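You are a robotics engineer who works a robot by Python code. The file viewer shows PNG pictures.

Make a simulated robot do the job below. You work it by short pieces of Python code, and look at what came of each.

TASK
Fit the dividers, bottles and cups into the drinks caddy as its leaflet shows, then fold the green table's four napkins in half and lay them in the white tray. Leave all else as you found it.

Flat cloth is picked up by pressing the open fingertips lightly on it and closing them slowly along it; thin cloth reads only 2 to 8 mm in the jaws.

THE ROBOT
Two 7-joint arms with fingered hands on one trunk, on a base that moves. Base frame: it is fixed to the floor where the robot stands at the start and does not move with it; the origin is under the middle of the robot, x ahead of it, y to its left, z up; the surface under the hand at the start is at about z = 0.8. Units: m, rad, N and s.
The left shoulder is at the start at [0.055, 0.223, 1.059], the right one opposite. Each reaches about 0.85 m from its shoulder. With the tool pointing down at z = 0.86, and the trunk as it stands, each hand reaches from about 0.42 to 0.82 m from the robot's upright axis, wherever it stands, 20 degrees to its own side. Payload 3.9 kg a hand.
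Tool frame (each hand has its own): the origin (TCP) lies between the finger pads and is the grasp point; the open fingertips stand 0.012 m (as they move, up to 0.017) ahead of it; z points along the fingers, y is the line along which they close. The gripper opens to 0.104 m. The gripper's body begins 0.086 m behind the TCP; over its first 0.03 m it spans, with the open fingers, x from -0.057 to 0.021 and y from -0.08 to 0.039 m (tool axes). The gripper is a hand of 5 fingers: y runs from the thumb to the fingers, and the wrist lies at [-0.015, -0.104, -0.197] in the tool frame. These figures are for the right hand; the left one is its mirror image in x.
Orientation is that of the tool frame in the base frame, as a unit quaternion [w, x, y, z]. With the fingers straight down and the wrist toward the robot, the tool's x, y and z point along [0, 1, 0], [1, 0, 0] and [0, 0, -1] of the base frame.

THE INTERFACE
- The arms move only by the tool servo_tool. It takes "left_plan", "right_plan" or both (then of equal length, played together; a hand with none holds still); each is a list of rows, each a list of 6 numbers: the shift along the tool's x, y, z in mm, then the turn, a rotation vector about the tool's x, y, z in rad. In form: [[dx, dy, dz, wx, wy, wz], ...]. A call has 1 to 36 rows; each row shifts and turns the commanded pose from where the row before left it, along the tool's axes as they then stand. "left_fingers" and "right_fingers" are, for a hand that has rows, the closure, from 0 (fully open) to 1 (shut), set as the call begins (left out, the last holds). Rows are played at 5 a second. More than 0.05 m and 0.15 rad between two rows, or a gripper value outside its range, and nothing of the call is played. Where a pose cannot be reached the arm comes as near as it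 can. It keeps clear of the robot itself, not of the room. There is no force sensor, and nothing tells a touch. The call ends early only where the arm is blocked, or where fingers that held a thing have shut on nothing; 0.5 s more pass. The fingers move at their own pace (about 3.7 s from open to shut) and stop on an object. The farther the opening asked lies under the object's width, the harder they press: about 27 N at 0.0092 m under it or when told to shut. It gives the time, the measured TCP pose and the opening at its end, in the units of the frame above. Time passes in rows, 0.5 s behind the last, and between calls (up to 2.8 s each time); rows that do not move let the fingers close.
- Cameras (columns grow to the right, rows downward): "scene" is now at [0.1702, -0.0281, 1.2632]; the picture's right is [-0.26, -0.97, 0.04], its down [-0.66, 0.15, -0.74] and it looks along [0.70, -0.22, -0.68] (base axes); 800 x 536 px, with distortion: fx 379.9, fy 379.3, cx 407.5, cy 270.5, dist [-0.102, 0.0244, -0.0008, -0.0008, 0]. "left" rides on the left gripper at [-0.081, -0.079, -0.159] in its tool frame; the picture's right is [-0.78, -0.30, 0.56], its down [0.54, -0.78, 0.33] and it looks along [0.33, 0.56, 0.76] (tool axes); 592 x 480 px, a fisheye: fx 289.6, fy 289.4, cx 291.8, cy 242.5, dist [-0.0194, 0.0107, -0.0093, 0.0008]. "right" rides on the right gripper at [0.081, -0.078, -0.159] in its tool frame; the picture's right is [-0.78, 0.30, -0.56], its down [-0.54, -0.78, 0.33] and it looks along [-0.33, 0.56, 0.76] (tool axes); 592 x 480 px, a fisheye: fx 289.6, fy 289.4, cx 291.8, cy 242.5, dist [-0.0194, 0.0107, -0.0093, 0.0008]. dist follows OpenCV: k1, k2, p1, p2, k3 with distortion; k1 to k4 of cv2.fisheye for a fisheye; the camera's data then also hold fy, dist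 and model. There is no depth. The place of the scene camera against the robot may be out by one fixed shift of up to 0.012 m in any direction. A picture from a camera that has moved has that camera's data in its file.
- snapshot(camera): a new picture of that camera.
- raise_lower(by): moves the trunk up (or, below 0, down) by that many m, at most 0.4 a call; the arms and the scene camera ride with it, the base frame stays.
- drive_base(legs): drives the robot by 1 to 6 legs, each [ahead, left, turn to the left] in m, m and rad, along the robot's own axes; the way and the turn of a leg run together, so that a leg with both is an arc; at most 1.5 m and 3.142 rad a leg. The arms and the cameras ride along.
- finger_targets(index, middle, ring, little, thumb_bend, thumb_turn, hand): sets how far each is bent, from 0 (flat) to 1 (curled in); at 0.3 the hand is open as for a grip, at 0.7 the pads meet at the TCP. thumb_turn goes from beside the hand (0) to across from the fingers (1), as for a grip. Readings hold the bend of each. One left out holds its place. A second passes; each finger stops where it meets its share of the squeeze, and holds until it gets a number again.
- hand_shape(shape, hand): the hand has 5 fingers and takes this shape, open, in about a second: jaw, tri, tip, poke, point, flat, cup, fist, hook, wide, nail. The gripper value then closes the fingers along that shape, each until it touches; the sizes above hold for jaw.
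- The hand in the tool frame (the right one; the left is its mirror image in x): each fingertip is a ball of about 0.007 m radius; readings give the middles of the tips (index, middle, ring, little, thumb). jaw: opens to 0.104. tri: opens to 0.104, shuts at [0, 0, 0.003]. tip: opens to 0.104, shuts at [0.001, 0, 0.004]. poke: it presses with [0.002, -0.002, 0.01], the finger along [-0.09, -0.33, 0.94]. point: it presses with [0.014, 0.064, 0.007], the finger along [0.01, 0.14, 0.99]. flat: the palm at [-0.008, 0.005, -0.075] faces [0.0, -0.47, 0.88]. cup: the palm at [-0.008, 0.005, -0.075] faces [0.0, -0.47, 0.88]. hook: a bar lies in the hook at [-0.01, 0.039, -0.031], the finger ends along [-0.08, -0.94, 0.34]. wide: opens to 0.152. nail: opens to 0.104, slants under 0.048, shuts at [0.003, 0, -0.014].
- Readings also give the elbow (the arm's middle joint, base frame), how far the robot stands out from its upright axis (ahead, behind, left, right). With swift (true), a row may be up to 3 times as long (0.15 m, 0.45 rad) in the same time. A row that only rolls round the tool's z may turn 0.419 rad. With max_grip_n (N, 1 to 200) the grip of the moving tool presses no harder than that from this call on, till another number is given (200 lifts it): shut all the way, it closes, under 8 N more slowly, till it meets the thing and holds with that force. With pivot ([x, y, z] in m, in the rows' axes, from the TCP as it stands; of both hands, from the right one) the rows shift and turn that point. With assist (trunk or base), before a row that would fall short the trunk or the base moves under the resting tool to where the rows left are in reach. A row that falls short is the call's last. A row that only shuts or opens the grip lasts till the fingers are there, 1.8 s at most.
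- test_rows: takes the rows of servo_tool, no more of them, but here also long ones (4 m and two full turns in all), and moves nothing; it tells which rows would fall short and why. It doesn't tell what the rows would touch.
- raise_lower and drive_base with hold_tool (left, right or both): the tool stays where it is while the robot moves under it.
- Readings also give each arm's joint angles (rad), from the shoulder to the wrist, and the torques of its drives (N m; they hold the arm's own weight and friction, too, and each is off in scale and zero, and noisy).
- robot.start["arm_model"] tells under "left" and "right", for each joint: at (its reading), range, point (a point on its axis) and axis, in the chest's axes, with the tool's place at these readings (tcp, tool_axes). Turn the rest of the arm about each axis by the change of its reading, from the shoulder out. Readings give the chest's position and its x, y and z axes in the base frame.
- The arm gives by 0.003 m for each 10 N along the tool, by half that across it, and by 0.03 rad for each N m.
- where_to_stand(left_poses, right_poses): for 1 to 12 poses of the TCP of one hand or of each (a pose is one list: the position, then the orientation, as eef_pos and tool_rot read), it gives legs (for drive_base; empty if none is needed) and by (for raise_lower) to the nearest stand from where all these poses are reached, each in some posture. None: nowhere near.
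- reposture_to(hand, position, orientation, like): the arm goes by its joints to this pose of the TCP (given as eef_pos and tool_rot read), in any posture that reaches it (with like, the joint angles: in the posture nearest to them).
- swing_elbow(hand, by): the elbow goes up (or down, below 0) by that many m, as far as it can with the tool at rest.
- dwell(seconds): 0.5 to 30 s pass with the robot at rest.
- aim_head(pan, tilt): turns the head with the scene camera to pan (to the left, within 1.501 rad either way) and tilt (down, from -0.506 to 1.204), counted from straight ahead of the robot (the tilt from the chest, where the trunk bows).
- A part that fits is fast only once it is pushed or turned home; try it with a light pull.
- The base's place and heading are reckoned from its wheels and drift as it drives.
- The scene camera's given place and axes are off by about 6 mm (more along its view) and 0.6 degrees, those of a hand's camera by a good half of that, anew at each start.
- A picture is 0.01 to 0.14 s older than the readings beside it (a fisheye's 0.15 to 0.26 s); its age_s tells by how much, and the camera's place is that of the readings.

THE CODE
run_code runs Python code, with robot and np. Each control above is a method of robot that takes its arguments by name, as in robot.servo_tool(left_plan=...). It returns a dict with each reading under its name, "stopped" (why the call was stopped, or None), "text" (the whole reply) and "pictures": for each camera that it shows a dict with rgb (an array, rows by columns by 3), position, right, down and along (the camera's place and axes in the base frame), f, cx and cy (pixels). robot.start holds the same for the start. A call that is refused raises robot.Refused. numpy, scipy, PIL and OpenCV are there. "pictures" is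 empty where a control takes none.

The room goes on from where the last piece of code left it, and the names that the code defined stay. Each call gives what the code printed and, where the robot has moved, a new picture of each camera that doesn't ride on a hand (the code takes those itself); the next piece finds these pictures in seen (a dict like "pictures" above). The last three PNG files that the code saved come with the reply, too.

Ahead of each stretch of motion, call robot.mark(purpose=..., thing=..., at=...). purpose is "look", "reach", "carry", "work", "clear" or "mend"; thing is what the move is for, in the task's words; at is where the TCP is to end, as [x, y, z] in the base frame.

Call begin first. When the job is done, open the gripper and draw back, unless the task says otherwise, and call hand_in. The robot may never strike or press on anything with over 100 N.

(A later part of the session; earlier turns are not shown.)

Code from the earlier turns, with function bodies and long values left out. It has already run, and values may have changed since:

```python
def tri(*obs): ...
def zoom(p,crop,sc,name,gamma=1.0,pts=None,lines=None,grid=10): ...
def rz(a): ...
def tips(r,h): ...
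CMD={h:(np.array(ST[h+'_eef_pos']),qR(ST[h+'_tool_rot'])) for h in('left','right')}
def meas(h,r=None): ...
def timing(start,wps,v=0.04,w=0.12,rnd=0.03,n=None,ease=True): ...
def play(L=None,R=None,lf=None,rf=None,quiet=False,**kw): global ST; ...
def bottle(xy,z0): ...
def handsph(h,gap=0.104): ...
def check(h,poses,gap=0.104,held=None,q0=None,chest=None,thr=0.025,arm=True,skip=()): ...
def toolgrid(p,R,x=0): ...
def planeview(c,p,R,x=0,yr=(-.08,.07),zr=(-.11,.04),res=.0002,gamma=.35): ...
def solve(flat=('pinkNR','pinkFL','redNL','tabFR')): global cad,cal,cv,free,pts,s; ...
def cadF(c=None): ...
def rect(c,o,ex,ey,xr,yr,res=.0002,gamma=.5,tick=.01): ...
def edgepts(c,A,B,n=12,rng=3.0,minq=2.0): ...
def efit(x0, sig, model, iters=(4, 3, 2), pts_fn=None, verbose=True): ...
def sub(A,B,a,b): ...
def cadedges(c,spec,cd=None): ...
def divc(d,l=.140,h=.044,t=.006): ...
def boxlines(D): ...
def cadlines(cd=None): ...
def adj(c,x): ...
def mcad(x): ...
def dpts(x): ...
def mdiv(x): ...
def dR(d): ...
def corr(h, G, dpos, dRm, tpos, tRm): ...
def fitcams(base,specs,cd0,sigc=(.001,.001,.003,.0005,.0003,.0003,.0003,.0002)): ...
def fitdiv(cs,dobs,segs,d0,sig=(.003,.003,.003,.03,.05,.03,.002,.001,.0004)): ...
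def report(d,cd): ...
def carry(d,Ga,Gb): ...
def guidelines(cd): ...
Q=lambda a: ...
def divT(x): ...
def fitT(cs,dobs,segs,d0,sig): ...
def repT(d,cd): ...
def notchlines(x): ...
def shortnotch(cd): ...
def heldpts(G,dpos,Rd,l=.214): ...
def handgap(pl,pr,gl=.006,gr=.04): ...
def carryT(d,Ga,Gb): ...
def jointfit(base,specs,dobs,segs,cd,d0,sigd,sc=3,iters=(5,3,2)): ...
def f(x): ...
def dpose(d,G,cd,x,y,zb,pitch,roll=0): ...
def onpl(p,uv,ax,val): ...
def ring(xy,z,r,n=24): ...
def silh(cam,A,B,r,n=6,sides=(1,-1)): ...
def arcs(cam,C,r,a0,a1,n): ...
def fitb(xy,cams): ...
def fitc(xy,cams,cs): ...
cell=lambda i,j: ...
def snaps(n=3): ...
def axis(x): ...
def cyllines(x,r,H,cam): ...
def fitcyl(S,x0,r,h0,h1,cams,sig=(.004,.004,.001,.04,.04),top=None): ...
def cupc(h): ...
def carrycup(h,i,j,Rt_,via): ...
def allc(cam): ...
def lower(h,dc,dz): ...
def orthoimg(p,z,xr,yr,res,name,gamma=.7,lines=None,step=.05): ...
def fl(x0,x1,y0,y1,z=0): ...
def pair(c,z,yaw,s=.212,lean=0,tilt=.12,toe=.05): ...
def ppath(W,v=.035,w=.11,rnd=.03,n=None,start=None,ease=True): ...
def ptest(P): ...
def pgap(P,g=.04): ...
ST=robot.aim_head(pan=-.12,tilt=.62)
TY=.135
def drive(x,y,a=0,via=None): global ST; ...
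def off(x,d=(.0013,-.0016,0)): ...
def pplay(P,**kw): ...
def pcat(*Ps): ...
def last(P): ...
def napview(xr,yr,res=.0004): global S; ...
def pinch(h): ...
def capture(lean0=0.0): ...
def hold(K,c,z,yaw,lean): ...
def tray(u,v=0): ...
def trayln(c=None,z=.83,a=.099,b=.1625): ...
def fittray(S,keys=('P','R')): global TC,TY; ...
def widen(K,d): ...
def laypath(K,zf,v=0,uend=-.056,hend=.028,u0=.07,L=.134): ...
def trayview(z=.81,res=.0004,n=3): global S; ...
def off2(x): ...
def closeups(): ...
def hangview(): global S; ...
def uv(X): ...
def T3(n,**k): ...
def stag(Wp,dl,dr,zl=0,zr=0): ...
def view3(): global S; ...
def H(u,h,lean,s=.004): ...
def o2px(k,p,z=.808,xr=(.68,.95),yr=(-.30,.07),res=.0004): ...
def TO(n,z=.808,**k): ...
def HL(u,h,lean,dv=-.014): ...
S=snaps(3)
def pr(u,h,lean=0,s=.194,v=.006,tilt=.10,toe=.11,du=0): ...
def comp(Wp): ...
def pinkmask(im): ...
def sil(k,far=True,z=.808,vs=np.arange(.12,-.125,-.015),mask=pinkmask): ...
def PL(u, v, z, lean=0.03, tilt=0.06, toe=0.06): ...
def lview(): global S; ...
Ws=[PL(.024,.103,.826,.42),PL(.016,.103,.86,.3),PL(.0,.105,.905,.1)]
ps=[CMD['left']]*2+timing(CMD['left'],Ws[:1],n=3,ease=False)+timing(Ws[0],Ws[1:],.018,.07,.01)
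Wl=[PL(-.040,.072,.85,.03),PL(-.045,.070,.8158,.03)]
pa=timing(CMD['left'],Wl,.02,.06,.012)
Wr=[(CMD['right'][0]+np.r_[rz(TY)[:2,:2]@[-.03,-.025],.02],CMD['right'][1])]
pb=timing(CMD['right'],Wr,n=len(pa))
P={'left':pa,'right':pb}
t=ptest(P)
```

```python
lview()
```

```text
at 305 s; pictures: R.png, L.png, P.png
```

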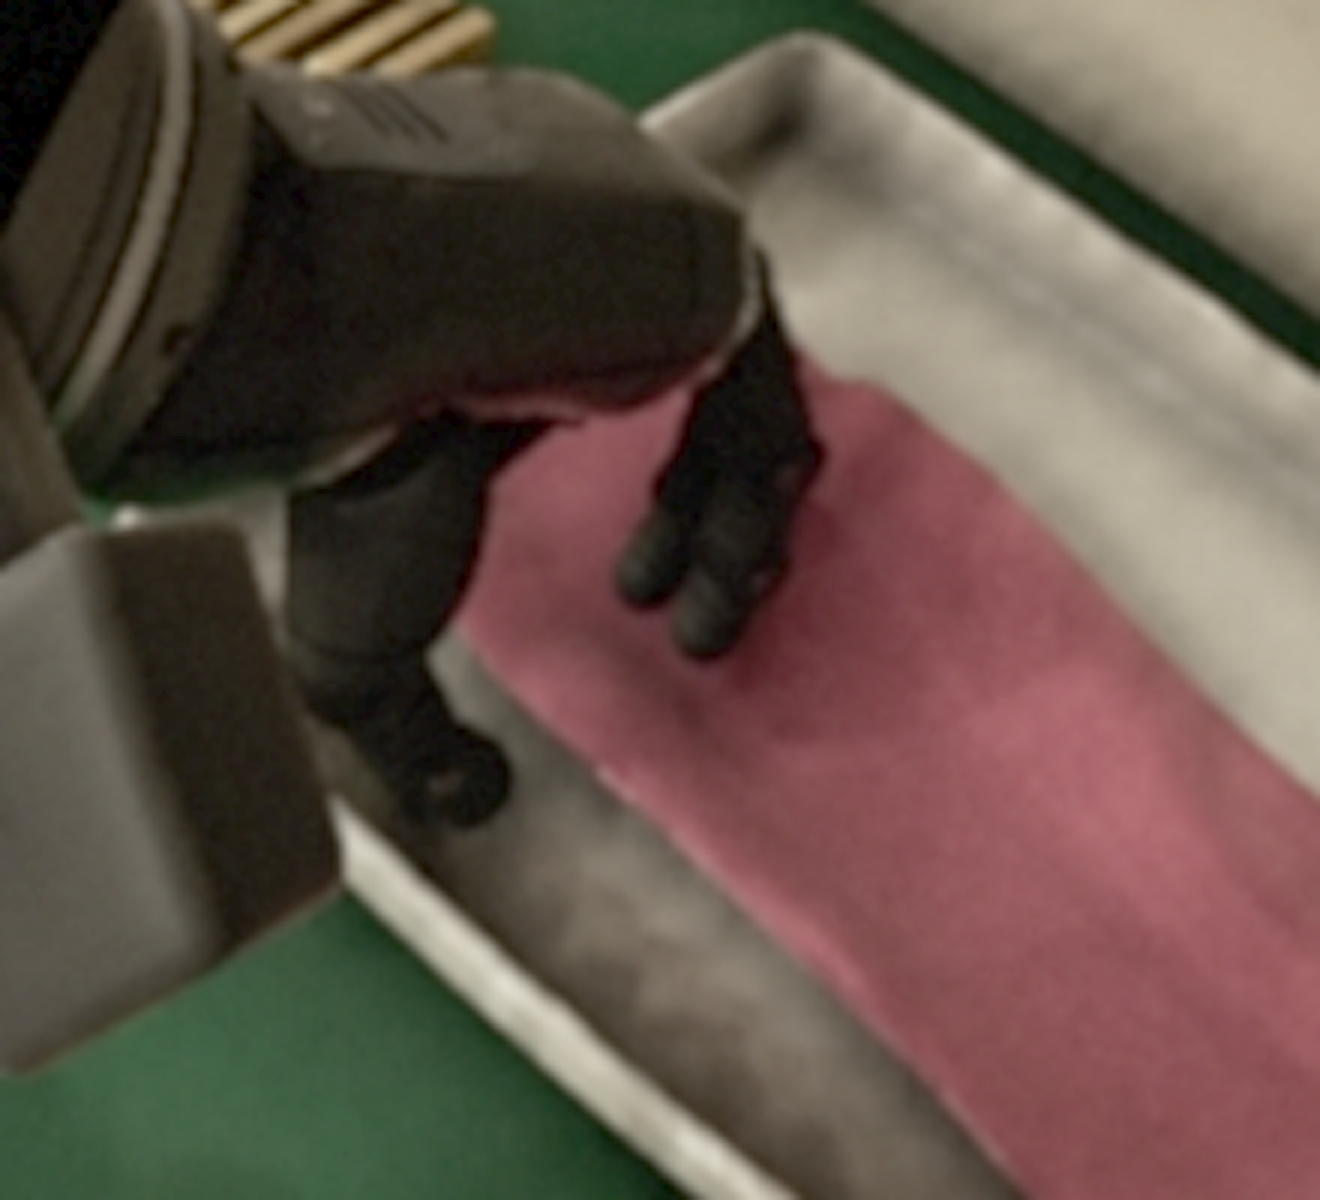

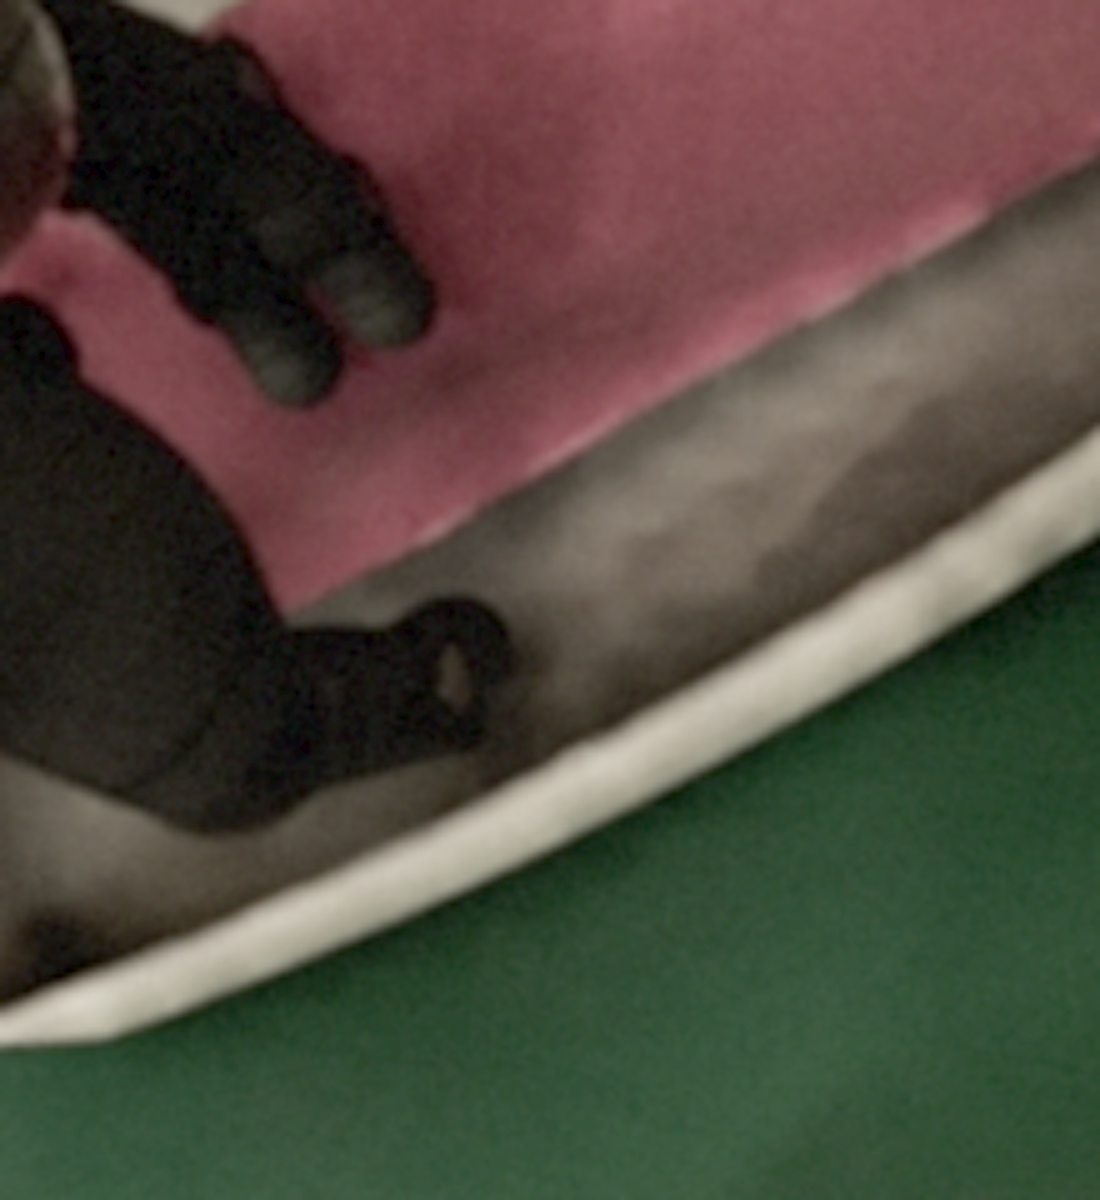

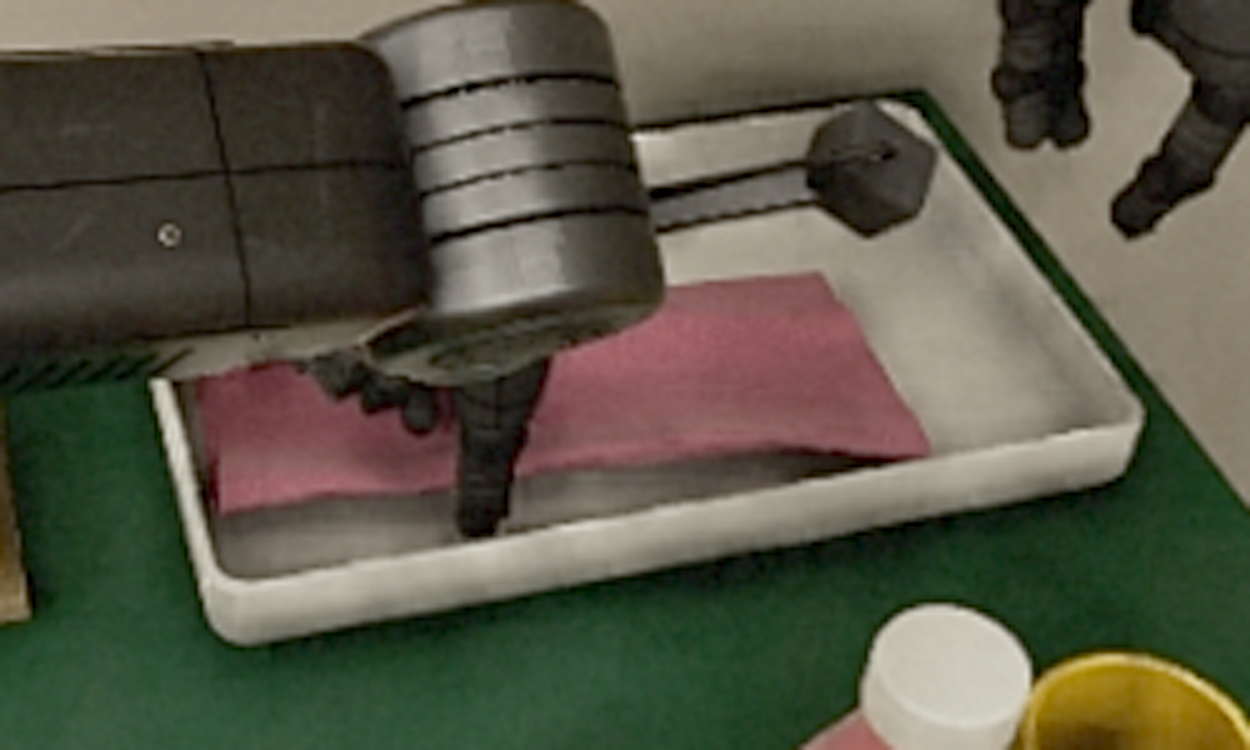

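```python
Wa=PL(-.051,.070,.8156,.03); Wb=PL(-.070,.066,.819,.0)
robot.mark(purpose='mend',thing='pink napkin',at=[float(x) for x in Wb[0]])
play(L=timing(CMD['left'],[Wa],n=4,ease=False)+[Wa]*2,lf=1.0,max_grip_n=7)
play(L=timing(CMD['left'],[Wb],.006,.04),lf=1.0,max_grip_n=7)
```

```text
left pos [ 0.7552 -0.0497  0.8208] err mm [-2.6  4.   2.2] rot err [0.007 0.003 0.003] gap 0.0 elbow [0.53, 0.242, 1.079] 
   q [1.806, 0.0, -1.826, 1.29, 1.026, -1.211, 1.562] tq [17.75, 0.37, 3.71, -0.53, -0.51, -0.04, -0.16]
left pos [ 0.7367 -0.0573  0.8228] err mm [-3.   3.   0.8] rot err [0.003 0.006 0.003] gap 0.0 elbow [0.529, 0.241, 1.084] 
   q [1.822, -0.002, -1.819, 1.335, 1.061, -1.236, 1.59] tq [18.12, 0.83, 4.53, -1.24, -0.87, -0.02, -0.16]
at 308 s; pictures: scene
```

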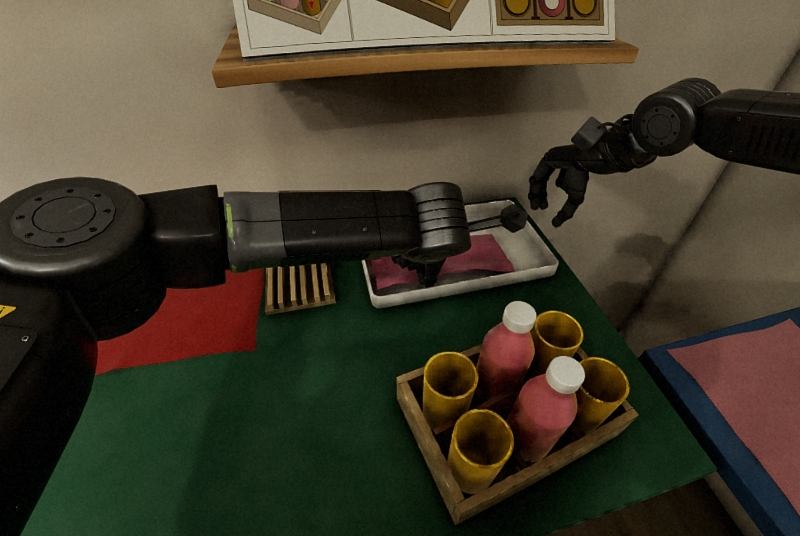

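```python
trayview(.808); zoom(S['P'],(330,180,580,330),5,'P.png',.6,grid=0)
```

```text
at 309 s; pictures: o2.png, o1.png, P.png
```

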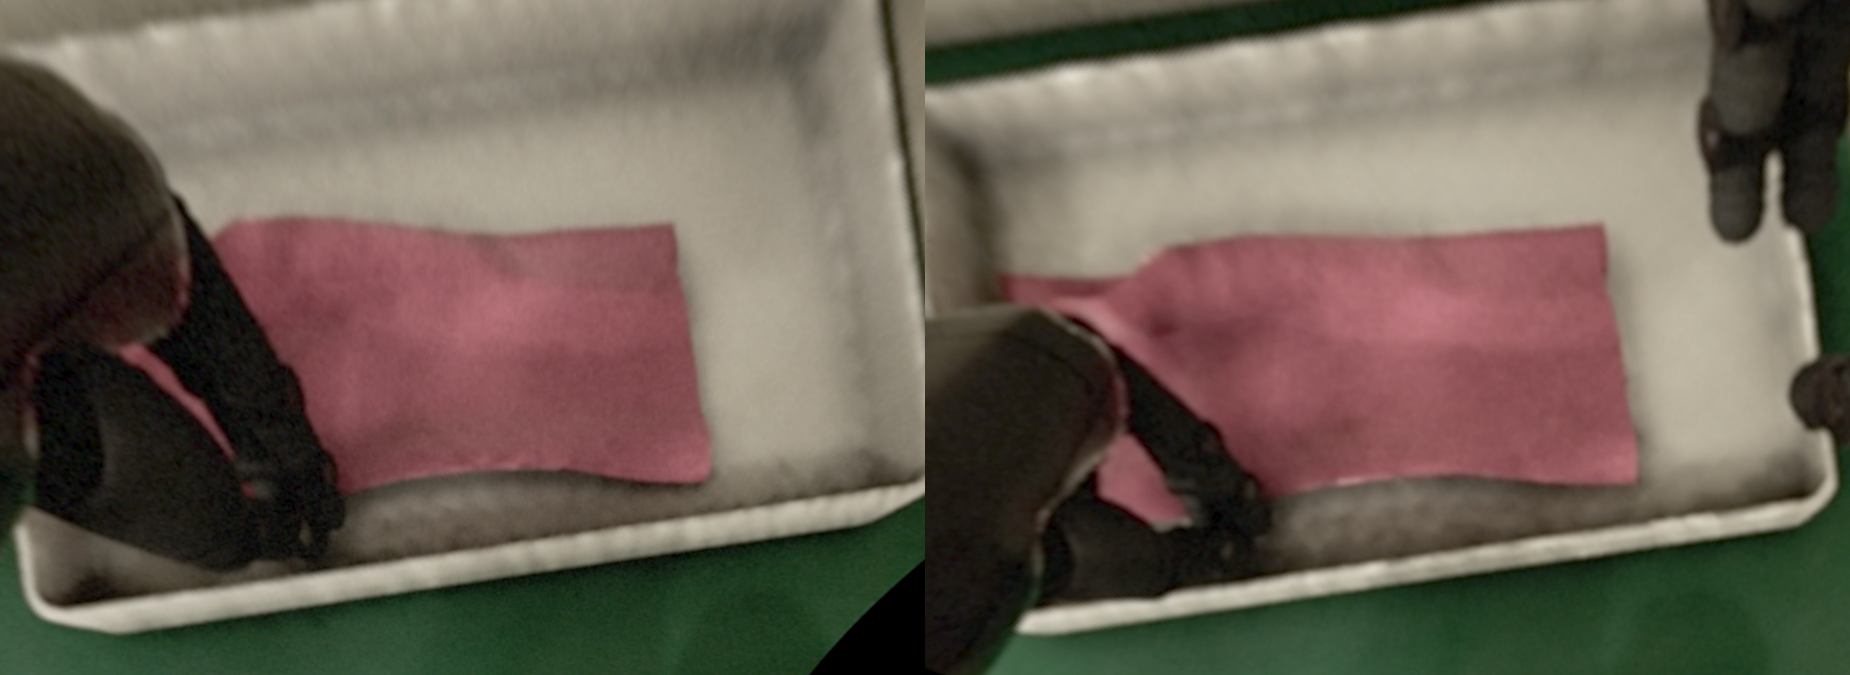

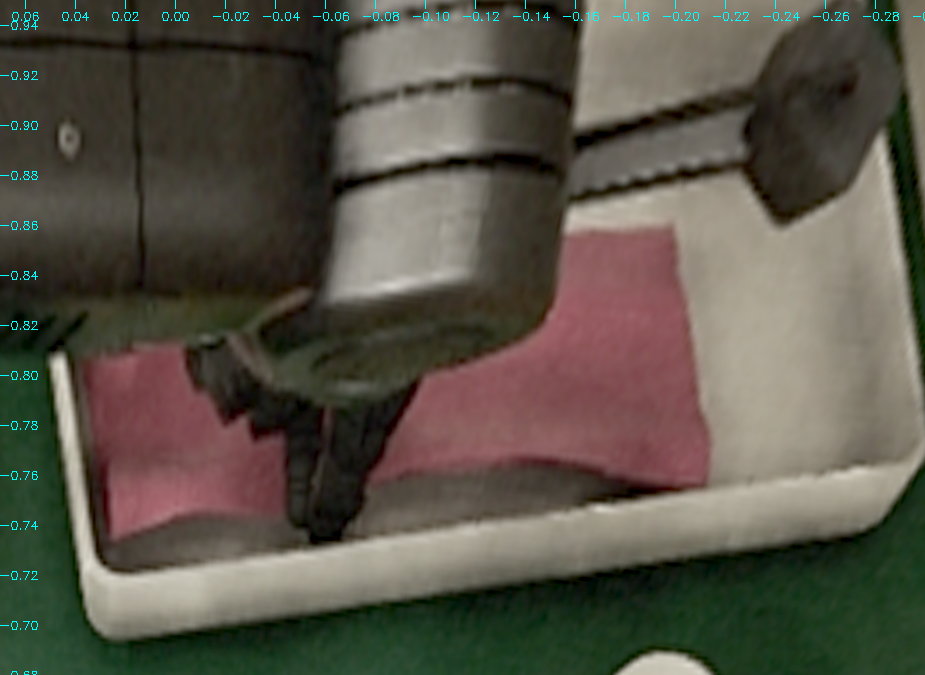

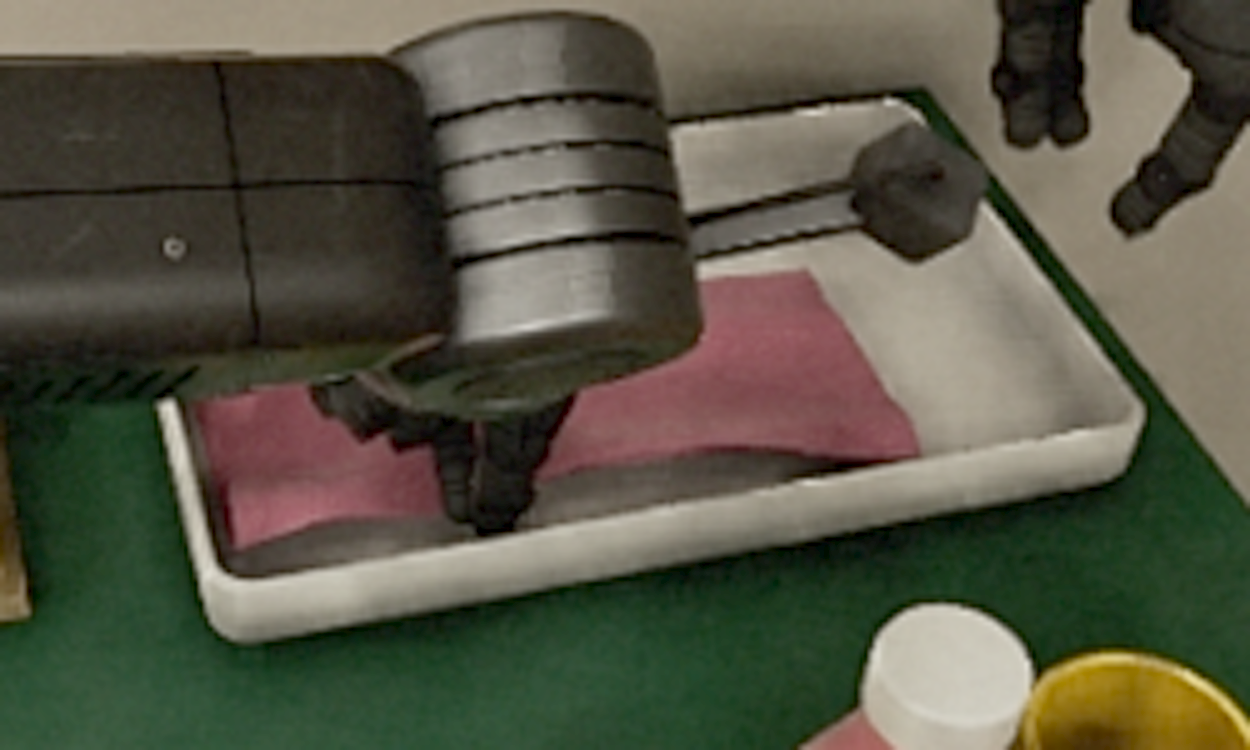

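```python
Ws=[PL(-.066,.068,.85,.03),PL(-.055,.095,.915,.1)]
ps=timing(CMD['left'],Ws,.02,.07,.012)
print(min(handgap(a,CMD['right'],.03,.03)[0] for a in ps))
robot.mark(purpose='clear',thing='pink napkin',at=[float(x) for x in Ws[-1][0]])
play(L=ps[:2],lf=1.0,quiet=True); play(L=ps[2:],lf=.7,max_grip_n=200)
```

```text
0.0372
left pos [ 0.7475 -0.0269  0.9191] err mm [-2.5  3.4  1.1] rot err [0.008 0.005 0.004] gap 0.0312 elbow [0.521, 0.273, 1.137] 
   q [1.981, 0.096, -1.751, 1.445, 1.094, -1.321, 1.541] tq [18.25, 1.29, 4.99, -1.54, -0.88, -0.02, -0.18]
at 312 s; pictures: scene
```

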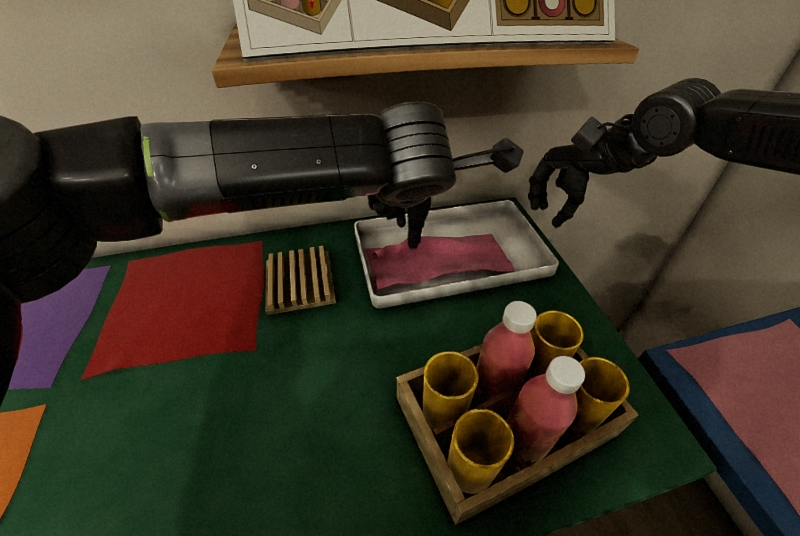

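```python
trayview(.808); zoom(S['P'],(330,180,580,330),5,'P.png',.6,grid=0)
```

```text
at 312 s; pictures: o2.png, o1.png, P.png
```

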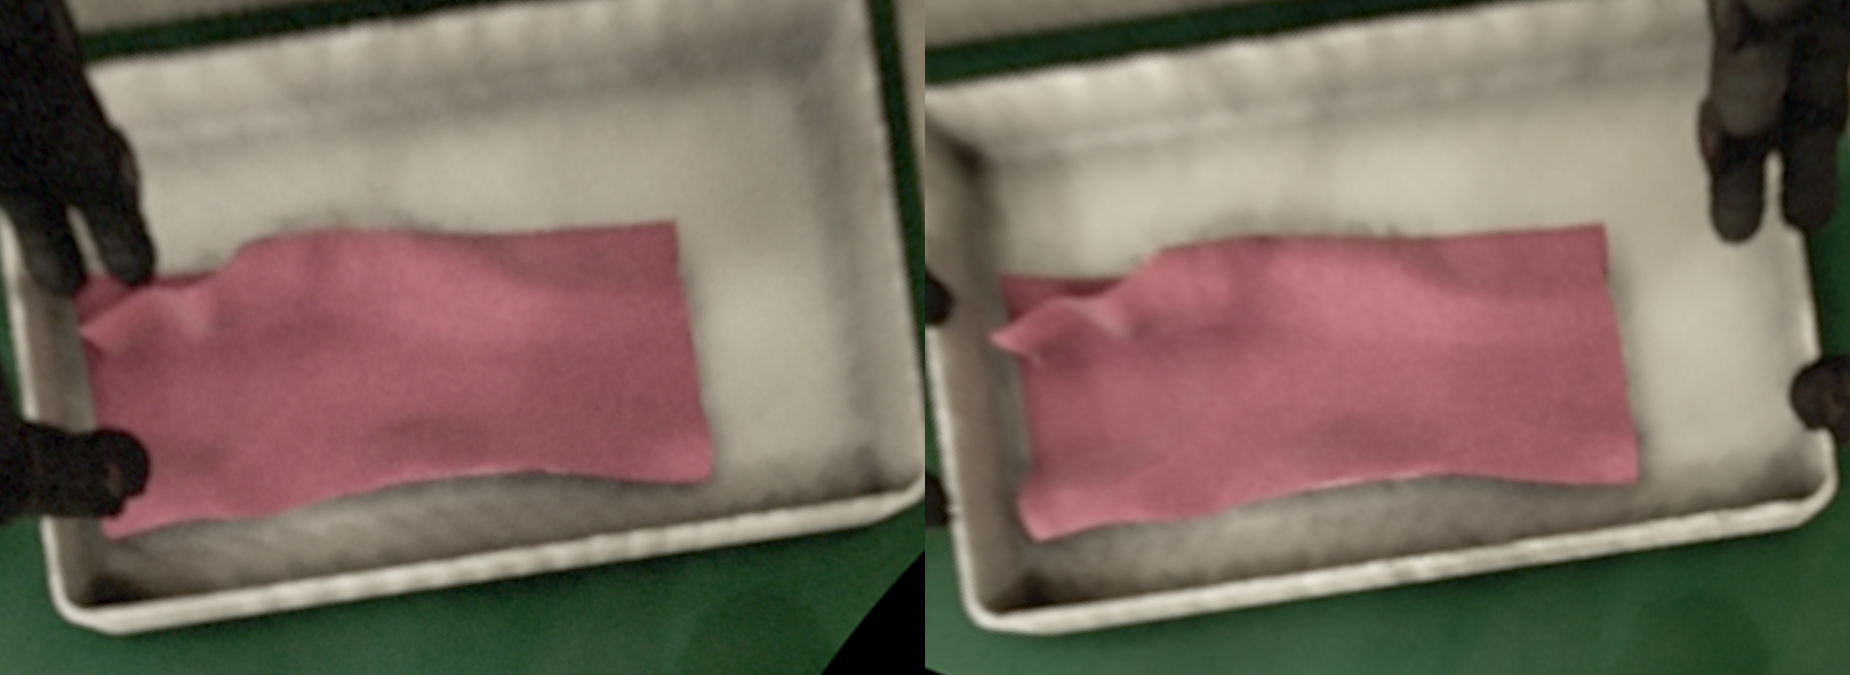

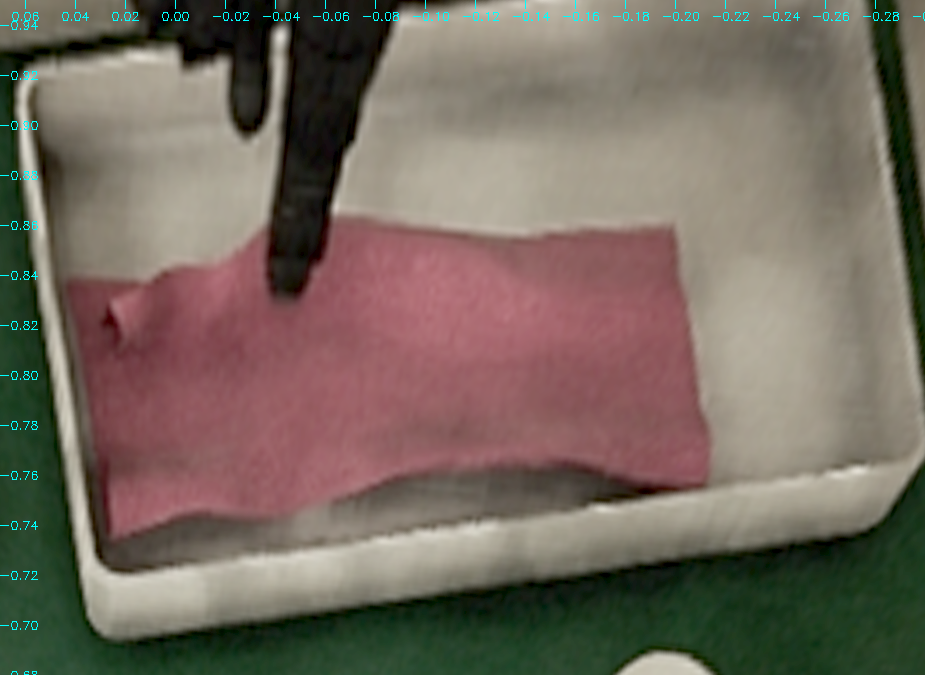

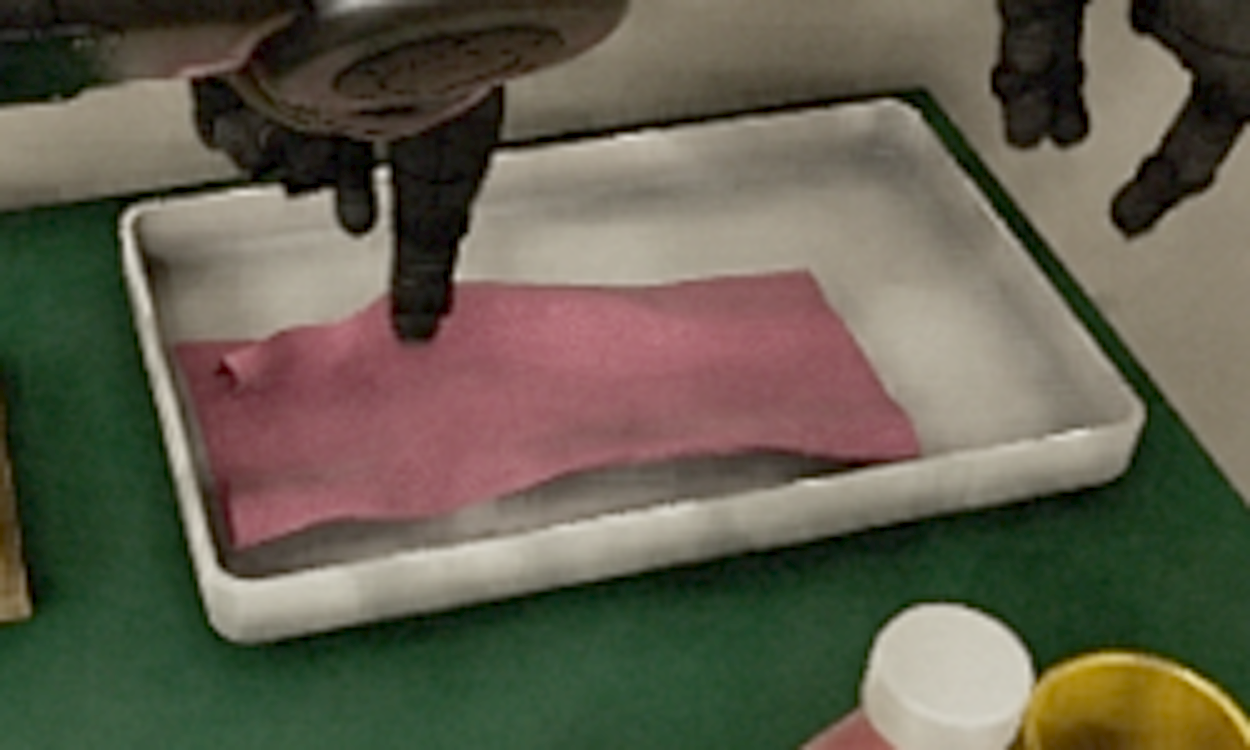

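```python
base=np.array(ST['robot x, y, heading'])
def hover(rel=(.485,-.07),z=1.01,yaw=.15,b=None):
    b=np.array(ST['robot x, y, heading']) if b is None else b
    return pair(b[:2]+rz(b[2])[:2,:2]@rel,z,yaw+b[2],.212,.03,.06,.11)
Wh=hover()
Wm={h:(CMD[h][0]*.35+Wh[h][0]*.65+[0,0,0],Wh[h][1]) for h in CMD}
for h in Wm: Wm[h][0][2]=.965
P=ppath([Wm,Wh],v=.035,w=.1)
t=ptest(P); print(t[:200],len(P['left']),pgap(P,.044))
for h in P: check(h,P[h],gap=.044,thr=.035)
```

```text
every row is in reach
left fingertips at the last pose, as now bent (base frame): [[0.641, 0.069, 1.009], [0.639, 0.085, 1.008], [0.608, 0.104, 1.065], [0.606, 0.116, 1.071], [0.594, 0.075, 1.008]]
ri 8 0.0267
left 8 rows; close: {} ik err 0.0000 q [ 2.2   0.49 -1.59  2.    1.35 -1.52  1.59] elbow [0.4688 0.395  1.1927]
right 8 rows; close: {} ik err 0.0000 q [-0.39  2.37  0.76  2.    1.74 -0.79  0.85] elbow [ 0.3514 -0.407   1.2589]
at 312 s; pictures: scene
```

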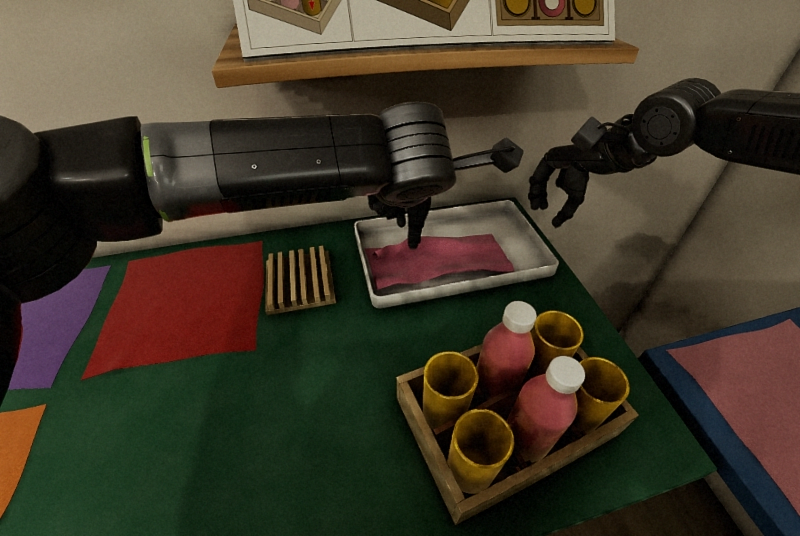

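```python
robot.mark(purpose='clear',thing='pink napkin',at=[float(x) for x in Wh['right'][0]])
pplay(P,lf=.58,rf=.575)
robot.mark(purpose='reach',thing='orange napkin',at=[.452,.479,.813])
drive(-.04,.65,0)
```

```text
left pos [0.617  0.0768 1.0115] err mm [-3.   2.5  1.5] rot err [ 0.006  0.005 -0.002] gap 0.0424 elbow [0.466, 0.398, 1.195] 
   q [2.208, 0.492, -1.593, 2.009, 1.367, -1.522, 1.585] tq [15.22, -0.39, 4.55, -2.75, -0.9, -0.12, -0.14]
right pos [ 0.6524 -0.1298  1.0122] err mm [-1.8  5.1  2.2] rot err [-0.    -0.004  0.002] gap 0.043 elbow [0.348, -0.401, 1.266] 
   q [-0.368, 2.389, 0.747, 2.005, 1.747, -0.782, 0.862] tq [11.47, 4.23, 5.77, -3.79, -0.47, 0.65, 0.06]
None [-0.0341, 0.6483, 0.005] [-0.0145, 0.6485, 1.0637]
left pos [0.4358 0.69   1.0111] err mm [-3.   2.5  1.5] rot err [ 0.006  0.004 -0.002] gap 0.0424 elbow [0.285, 1.013, 1.195] 
   q [2.206, 0.492, -1.593, 2.007, 1.365, -1.522, 1.581] tq [15.14, 0.55, 4.68, -2.04, -0.84, -0.14, -0.08]
right pos [0.4693 0.4826 1.0115] err mm [-1.8  5.1  2.2] rot err [-0.    -0.004  0.002] gap 0.043 elbow [0.163, 0.214, 1.265] 
   q [-0.368, 2.389, 0.747, 2.005, 1.747, -0.782, 0.86] tq [11.93, 4.41, 5.84, -3.81, -0.44, 0.54, 0.1]
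at 318 s; pictures: scene
```

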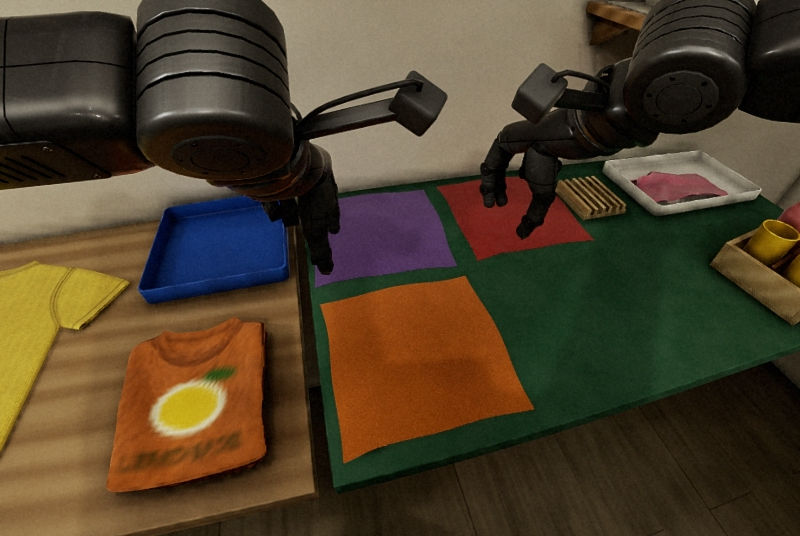

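```python
napview((.24,.62),(.40,.77),.0005)
```

```text
at 318 s; pictures: o2.png, o1.png
```

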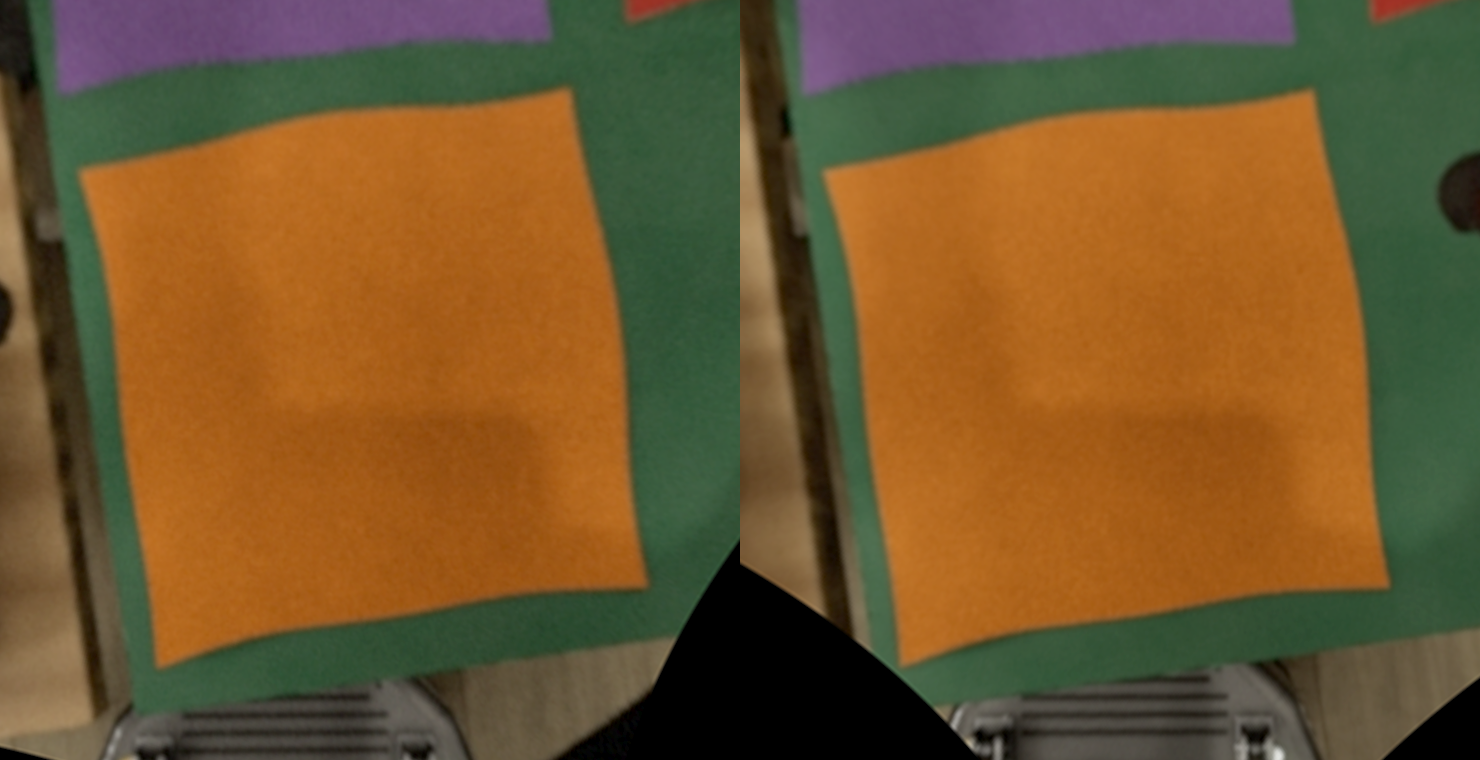

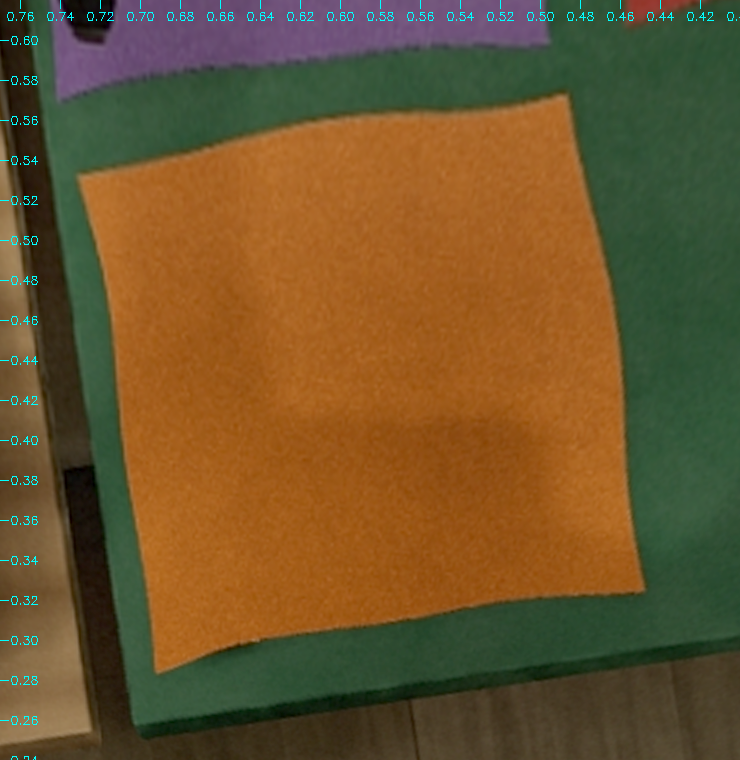

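```python
def napgeom(Lc,Rc,xr,yr,res,w):
    # corner pixels FL,FR,NR,NL in the two ortho halves
    Q=[]
    for a,b in zip(Lc,Rc):
        X,e=tri((S['L'],o2px('L',a,.804,xr,yr,res)),(S['R'],o2px('R',(b[0]-w,b[1]),.804,xr,yr,res)))
        m=(np.array(a)+[b[0]-w,b[1]])/2; Q.append([xr[1]-m[1]*res,yr[1]-m[0]*res]); print(np.round(Q[-1],4),X.round(4))
    Q=np.array(Q); c=Q.mean(0); a=Q[0]-Q[1]+Q[3]-Q[2]; b=Q[0]-Q[3]+Q[1]-Q[2]
    yaw=(np.arctan2(-a[0],a[1])+np.arctan2(b[1],b[0]))/2; print('centre',c,'yaw',yaw,'size',np.linalg.norm(a)/2,np.linalg.norm(b)/2); return c,yaw
c,yaw=napgeom([(79,171),(571,88),(648,588),(157,668)],[(824,171),(1314,89),(1390,588),(901,667)],(.24,.62),(.40,.77),.0005,740)
def target(c,yaw,z,du=.0114,dv=-.002): return pair(c+rz(yaw)[:2,:2]@[du,dv],z,yaw,.207,.02,.06,.11)
def cmdfor(T,E): return {h:(T[h][0]-E[h],T[h][1]) for h in T}
E0={'left':np.array([-.0025,.003,.0014]),'right':np.array([-.001,.004,.0028])}
W=cmdfor(target(c,yaw,.826),E0)
P=ppath([W],v=.035,w=.1)
t=ptest(P); print(t[:30],len(P['left']),pgap(P,.044)); assert t.startswith('every')
robot.mark(purpose='reach',thing='orange napkin',at=[float(x) for x in target(c,yaw,.8128)['right'][0]])
pplay(P,lf=.575,rf=.572)
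def tipsrel(c,yaw):
    for h in CMD: print(h,[np.r_[rz(yaw)[:2,:2].T@(x[:2]-c),x[2]].round(4) for x in tips(ST,h)[[0,1,4]]])
tipsrel(c,yaw)
```

```text
[0.5345 0.7293] [0.5395 0.7339 0.7932]
[0.5758 0.4838] [0.5795 0.4822 0.7974]
[0.326  0.4455] [0.3256 0.444  0.7997]
[0.2862 0.6905] [0.2843 0.6935 0.7948]
centre [0.4306 0.5873] yaw 0.1585321434521545 size 0.2485715440270668 0.2519588260013925
every row is in reach
left fin 8 0.0225
left pos [0.425  0.691  0.8264] err mm [-3.4  4.7  1.8] rot err [ 0.009  0.004 -0.004] gap 0.0424 elbow [0.319, 1.005, 1.098] 
   q [1.876, 0.463, -1.854, 2.143, 0.894, -1.41, 1.859] tq [15.08, -0.62, 4.6, 0.24, -0.89, -0.24, -0.14]
right pos [0.4581 0.4862 0.8253] err mm [-1.4  5.3  2.1] rot err [-0.001 -0.007  0.002] gap 0.043 elbow [0.234, 0.208, 1.182] 
   q [-0.819, 2.361, 0.691, 2.15, 0.897, -0.667, 1.471] tq [13.1, 2.64, 5.51, -1.12, -0.62, 0.28, -0.01]
left [array([0.0384, 0.0903, 0.8233]), array([0.0403, 0.107 , 0.8229]), array([-0.0186,  0.1069,  0.8233])]
right [array([ 0.0386, -0.0922,  0.8226]), array([ 0.0403, -0.1092,  0.8216]), array([-0.0191, -0.1067,  0.8217])]
at 321 s; pictures: scene
```

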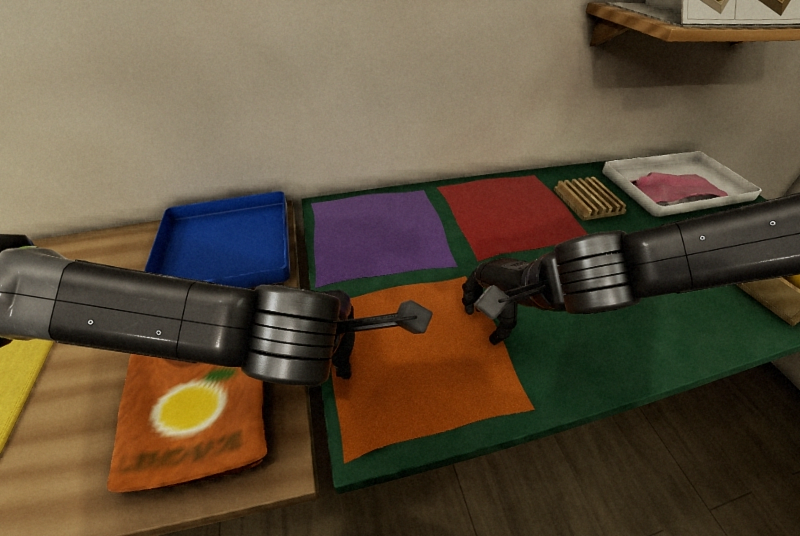

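```python
napview((.24,.62),(.40,.77),.0005)
```

```text
at 321 s; pictures: o2.png, o1.png
```

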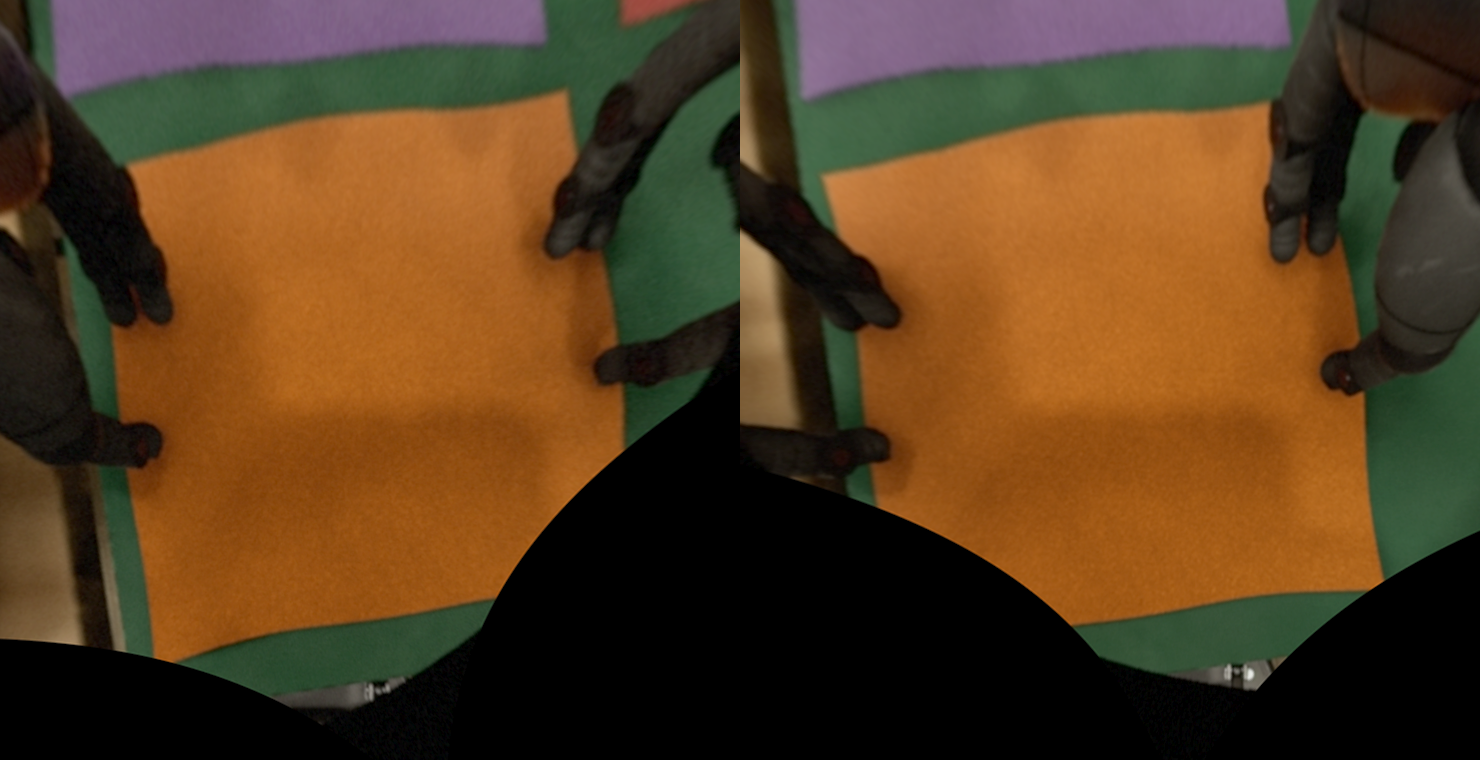

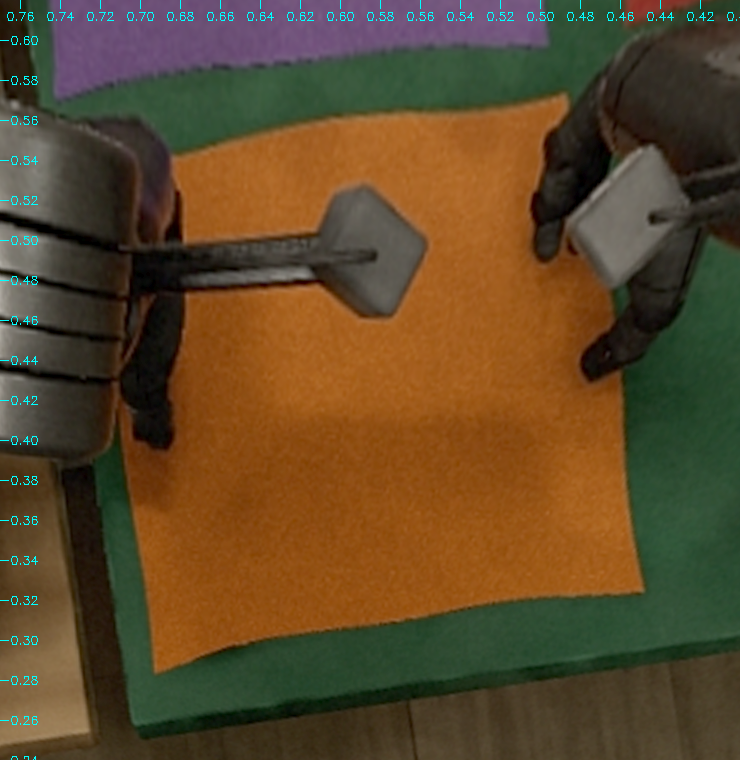

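```python
def pressdown(zt=.8108,d={'left':(0,0),'right':(0,0)},yaw=0):
    W={h:(CMD[h][0]+np.r_[rz(yaw)[:2,:2]@d[h],zt-meas(h)[0][2]],CMD[h][1]) for h in CMD}
    pplay(ppath([W],n=4)); return W
robot.mark(purpose='reach',thing='orange napkin',at=[float(x) for x in target(c,yaw,.8128)['right'][0]])
W=pressdown(d={'left':(0,-.001),'right':(0,0)},yaw=yaw); tipsrel(c,yaw)
```

```text
left pos [0.4246 0.69   0.8126] err mm [-3.9  4.7  3.6] rot err [ 0.008  0.003 -0.004] gap 0.0425 elbow [0.322, 1.002, 1.093] 
   q [1.864, 0.452, -1.887, 2.136, 0.86, -1.395, 1.885] tq [14.42, -0.45, 3.46, 0.1, -0.64, -0.27, -0.21]
right pos [0.4586 0.4858 0.8129] err mm [-0.9  4.9  4.2] rot err [-0.001 -0.007  0.002] gap 0.0434 elbow [0.239, 0.207, 1.172] 
   q [-0.859, 2.36, 0.696, 2.142, 0.846, -0.668, 1.496] tq [11.06, 3.42, 4.34, -1.06, -0.3, 0.13, -0.01]
left [array([0.0378, 0.0894, 0.8096]), array([0.0397, 0.1061, 0.8091]), array([-0.0192,  0.106 ,  0.8095])]
right [array([ 0.039 , -0.0927,  0.8102]), array([ 0.0408, -0.1096,  0.8092]), array([-0.0187, -0.1071,  0.8093])]
at 322 s; pictures: scene
```

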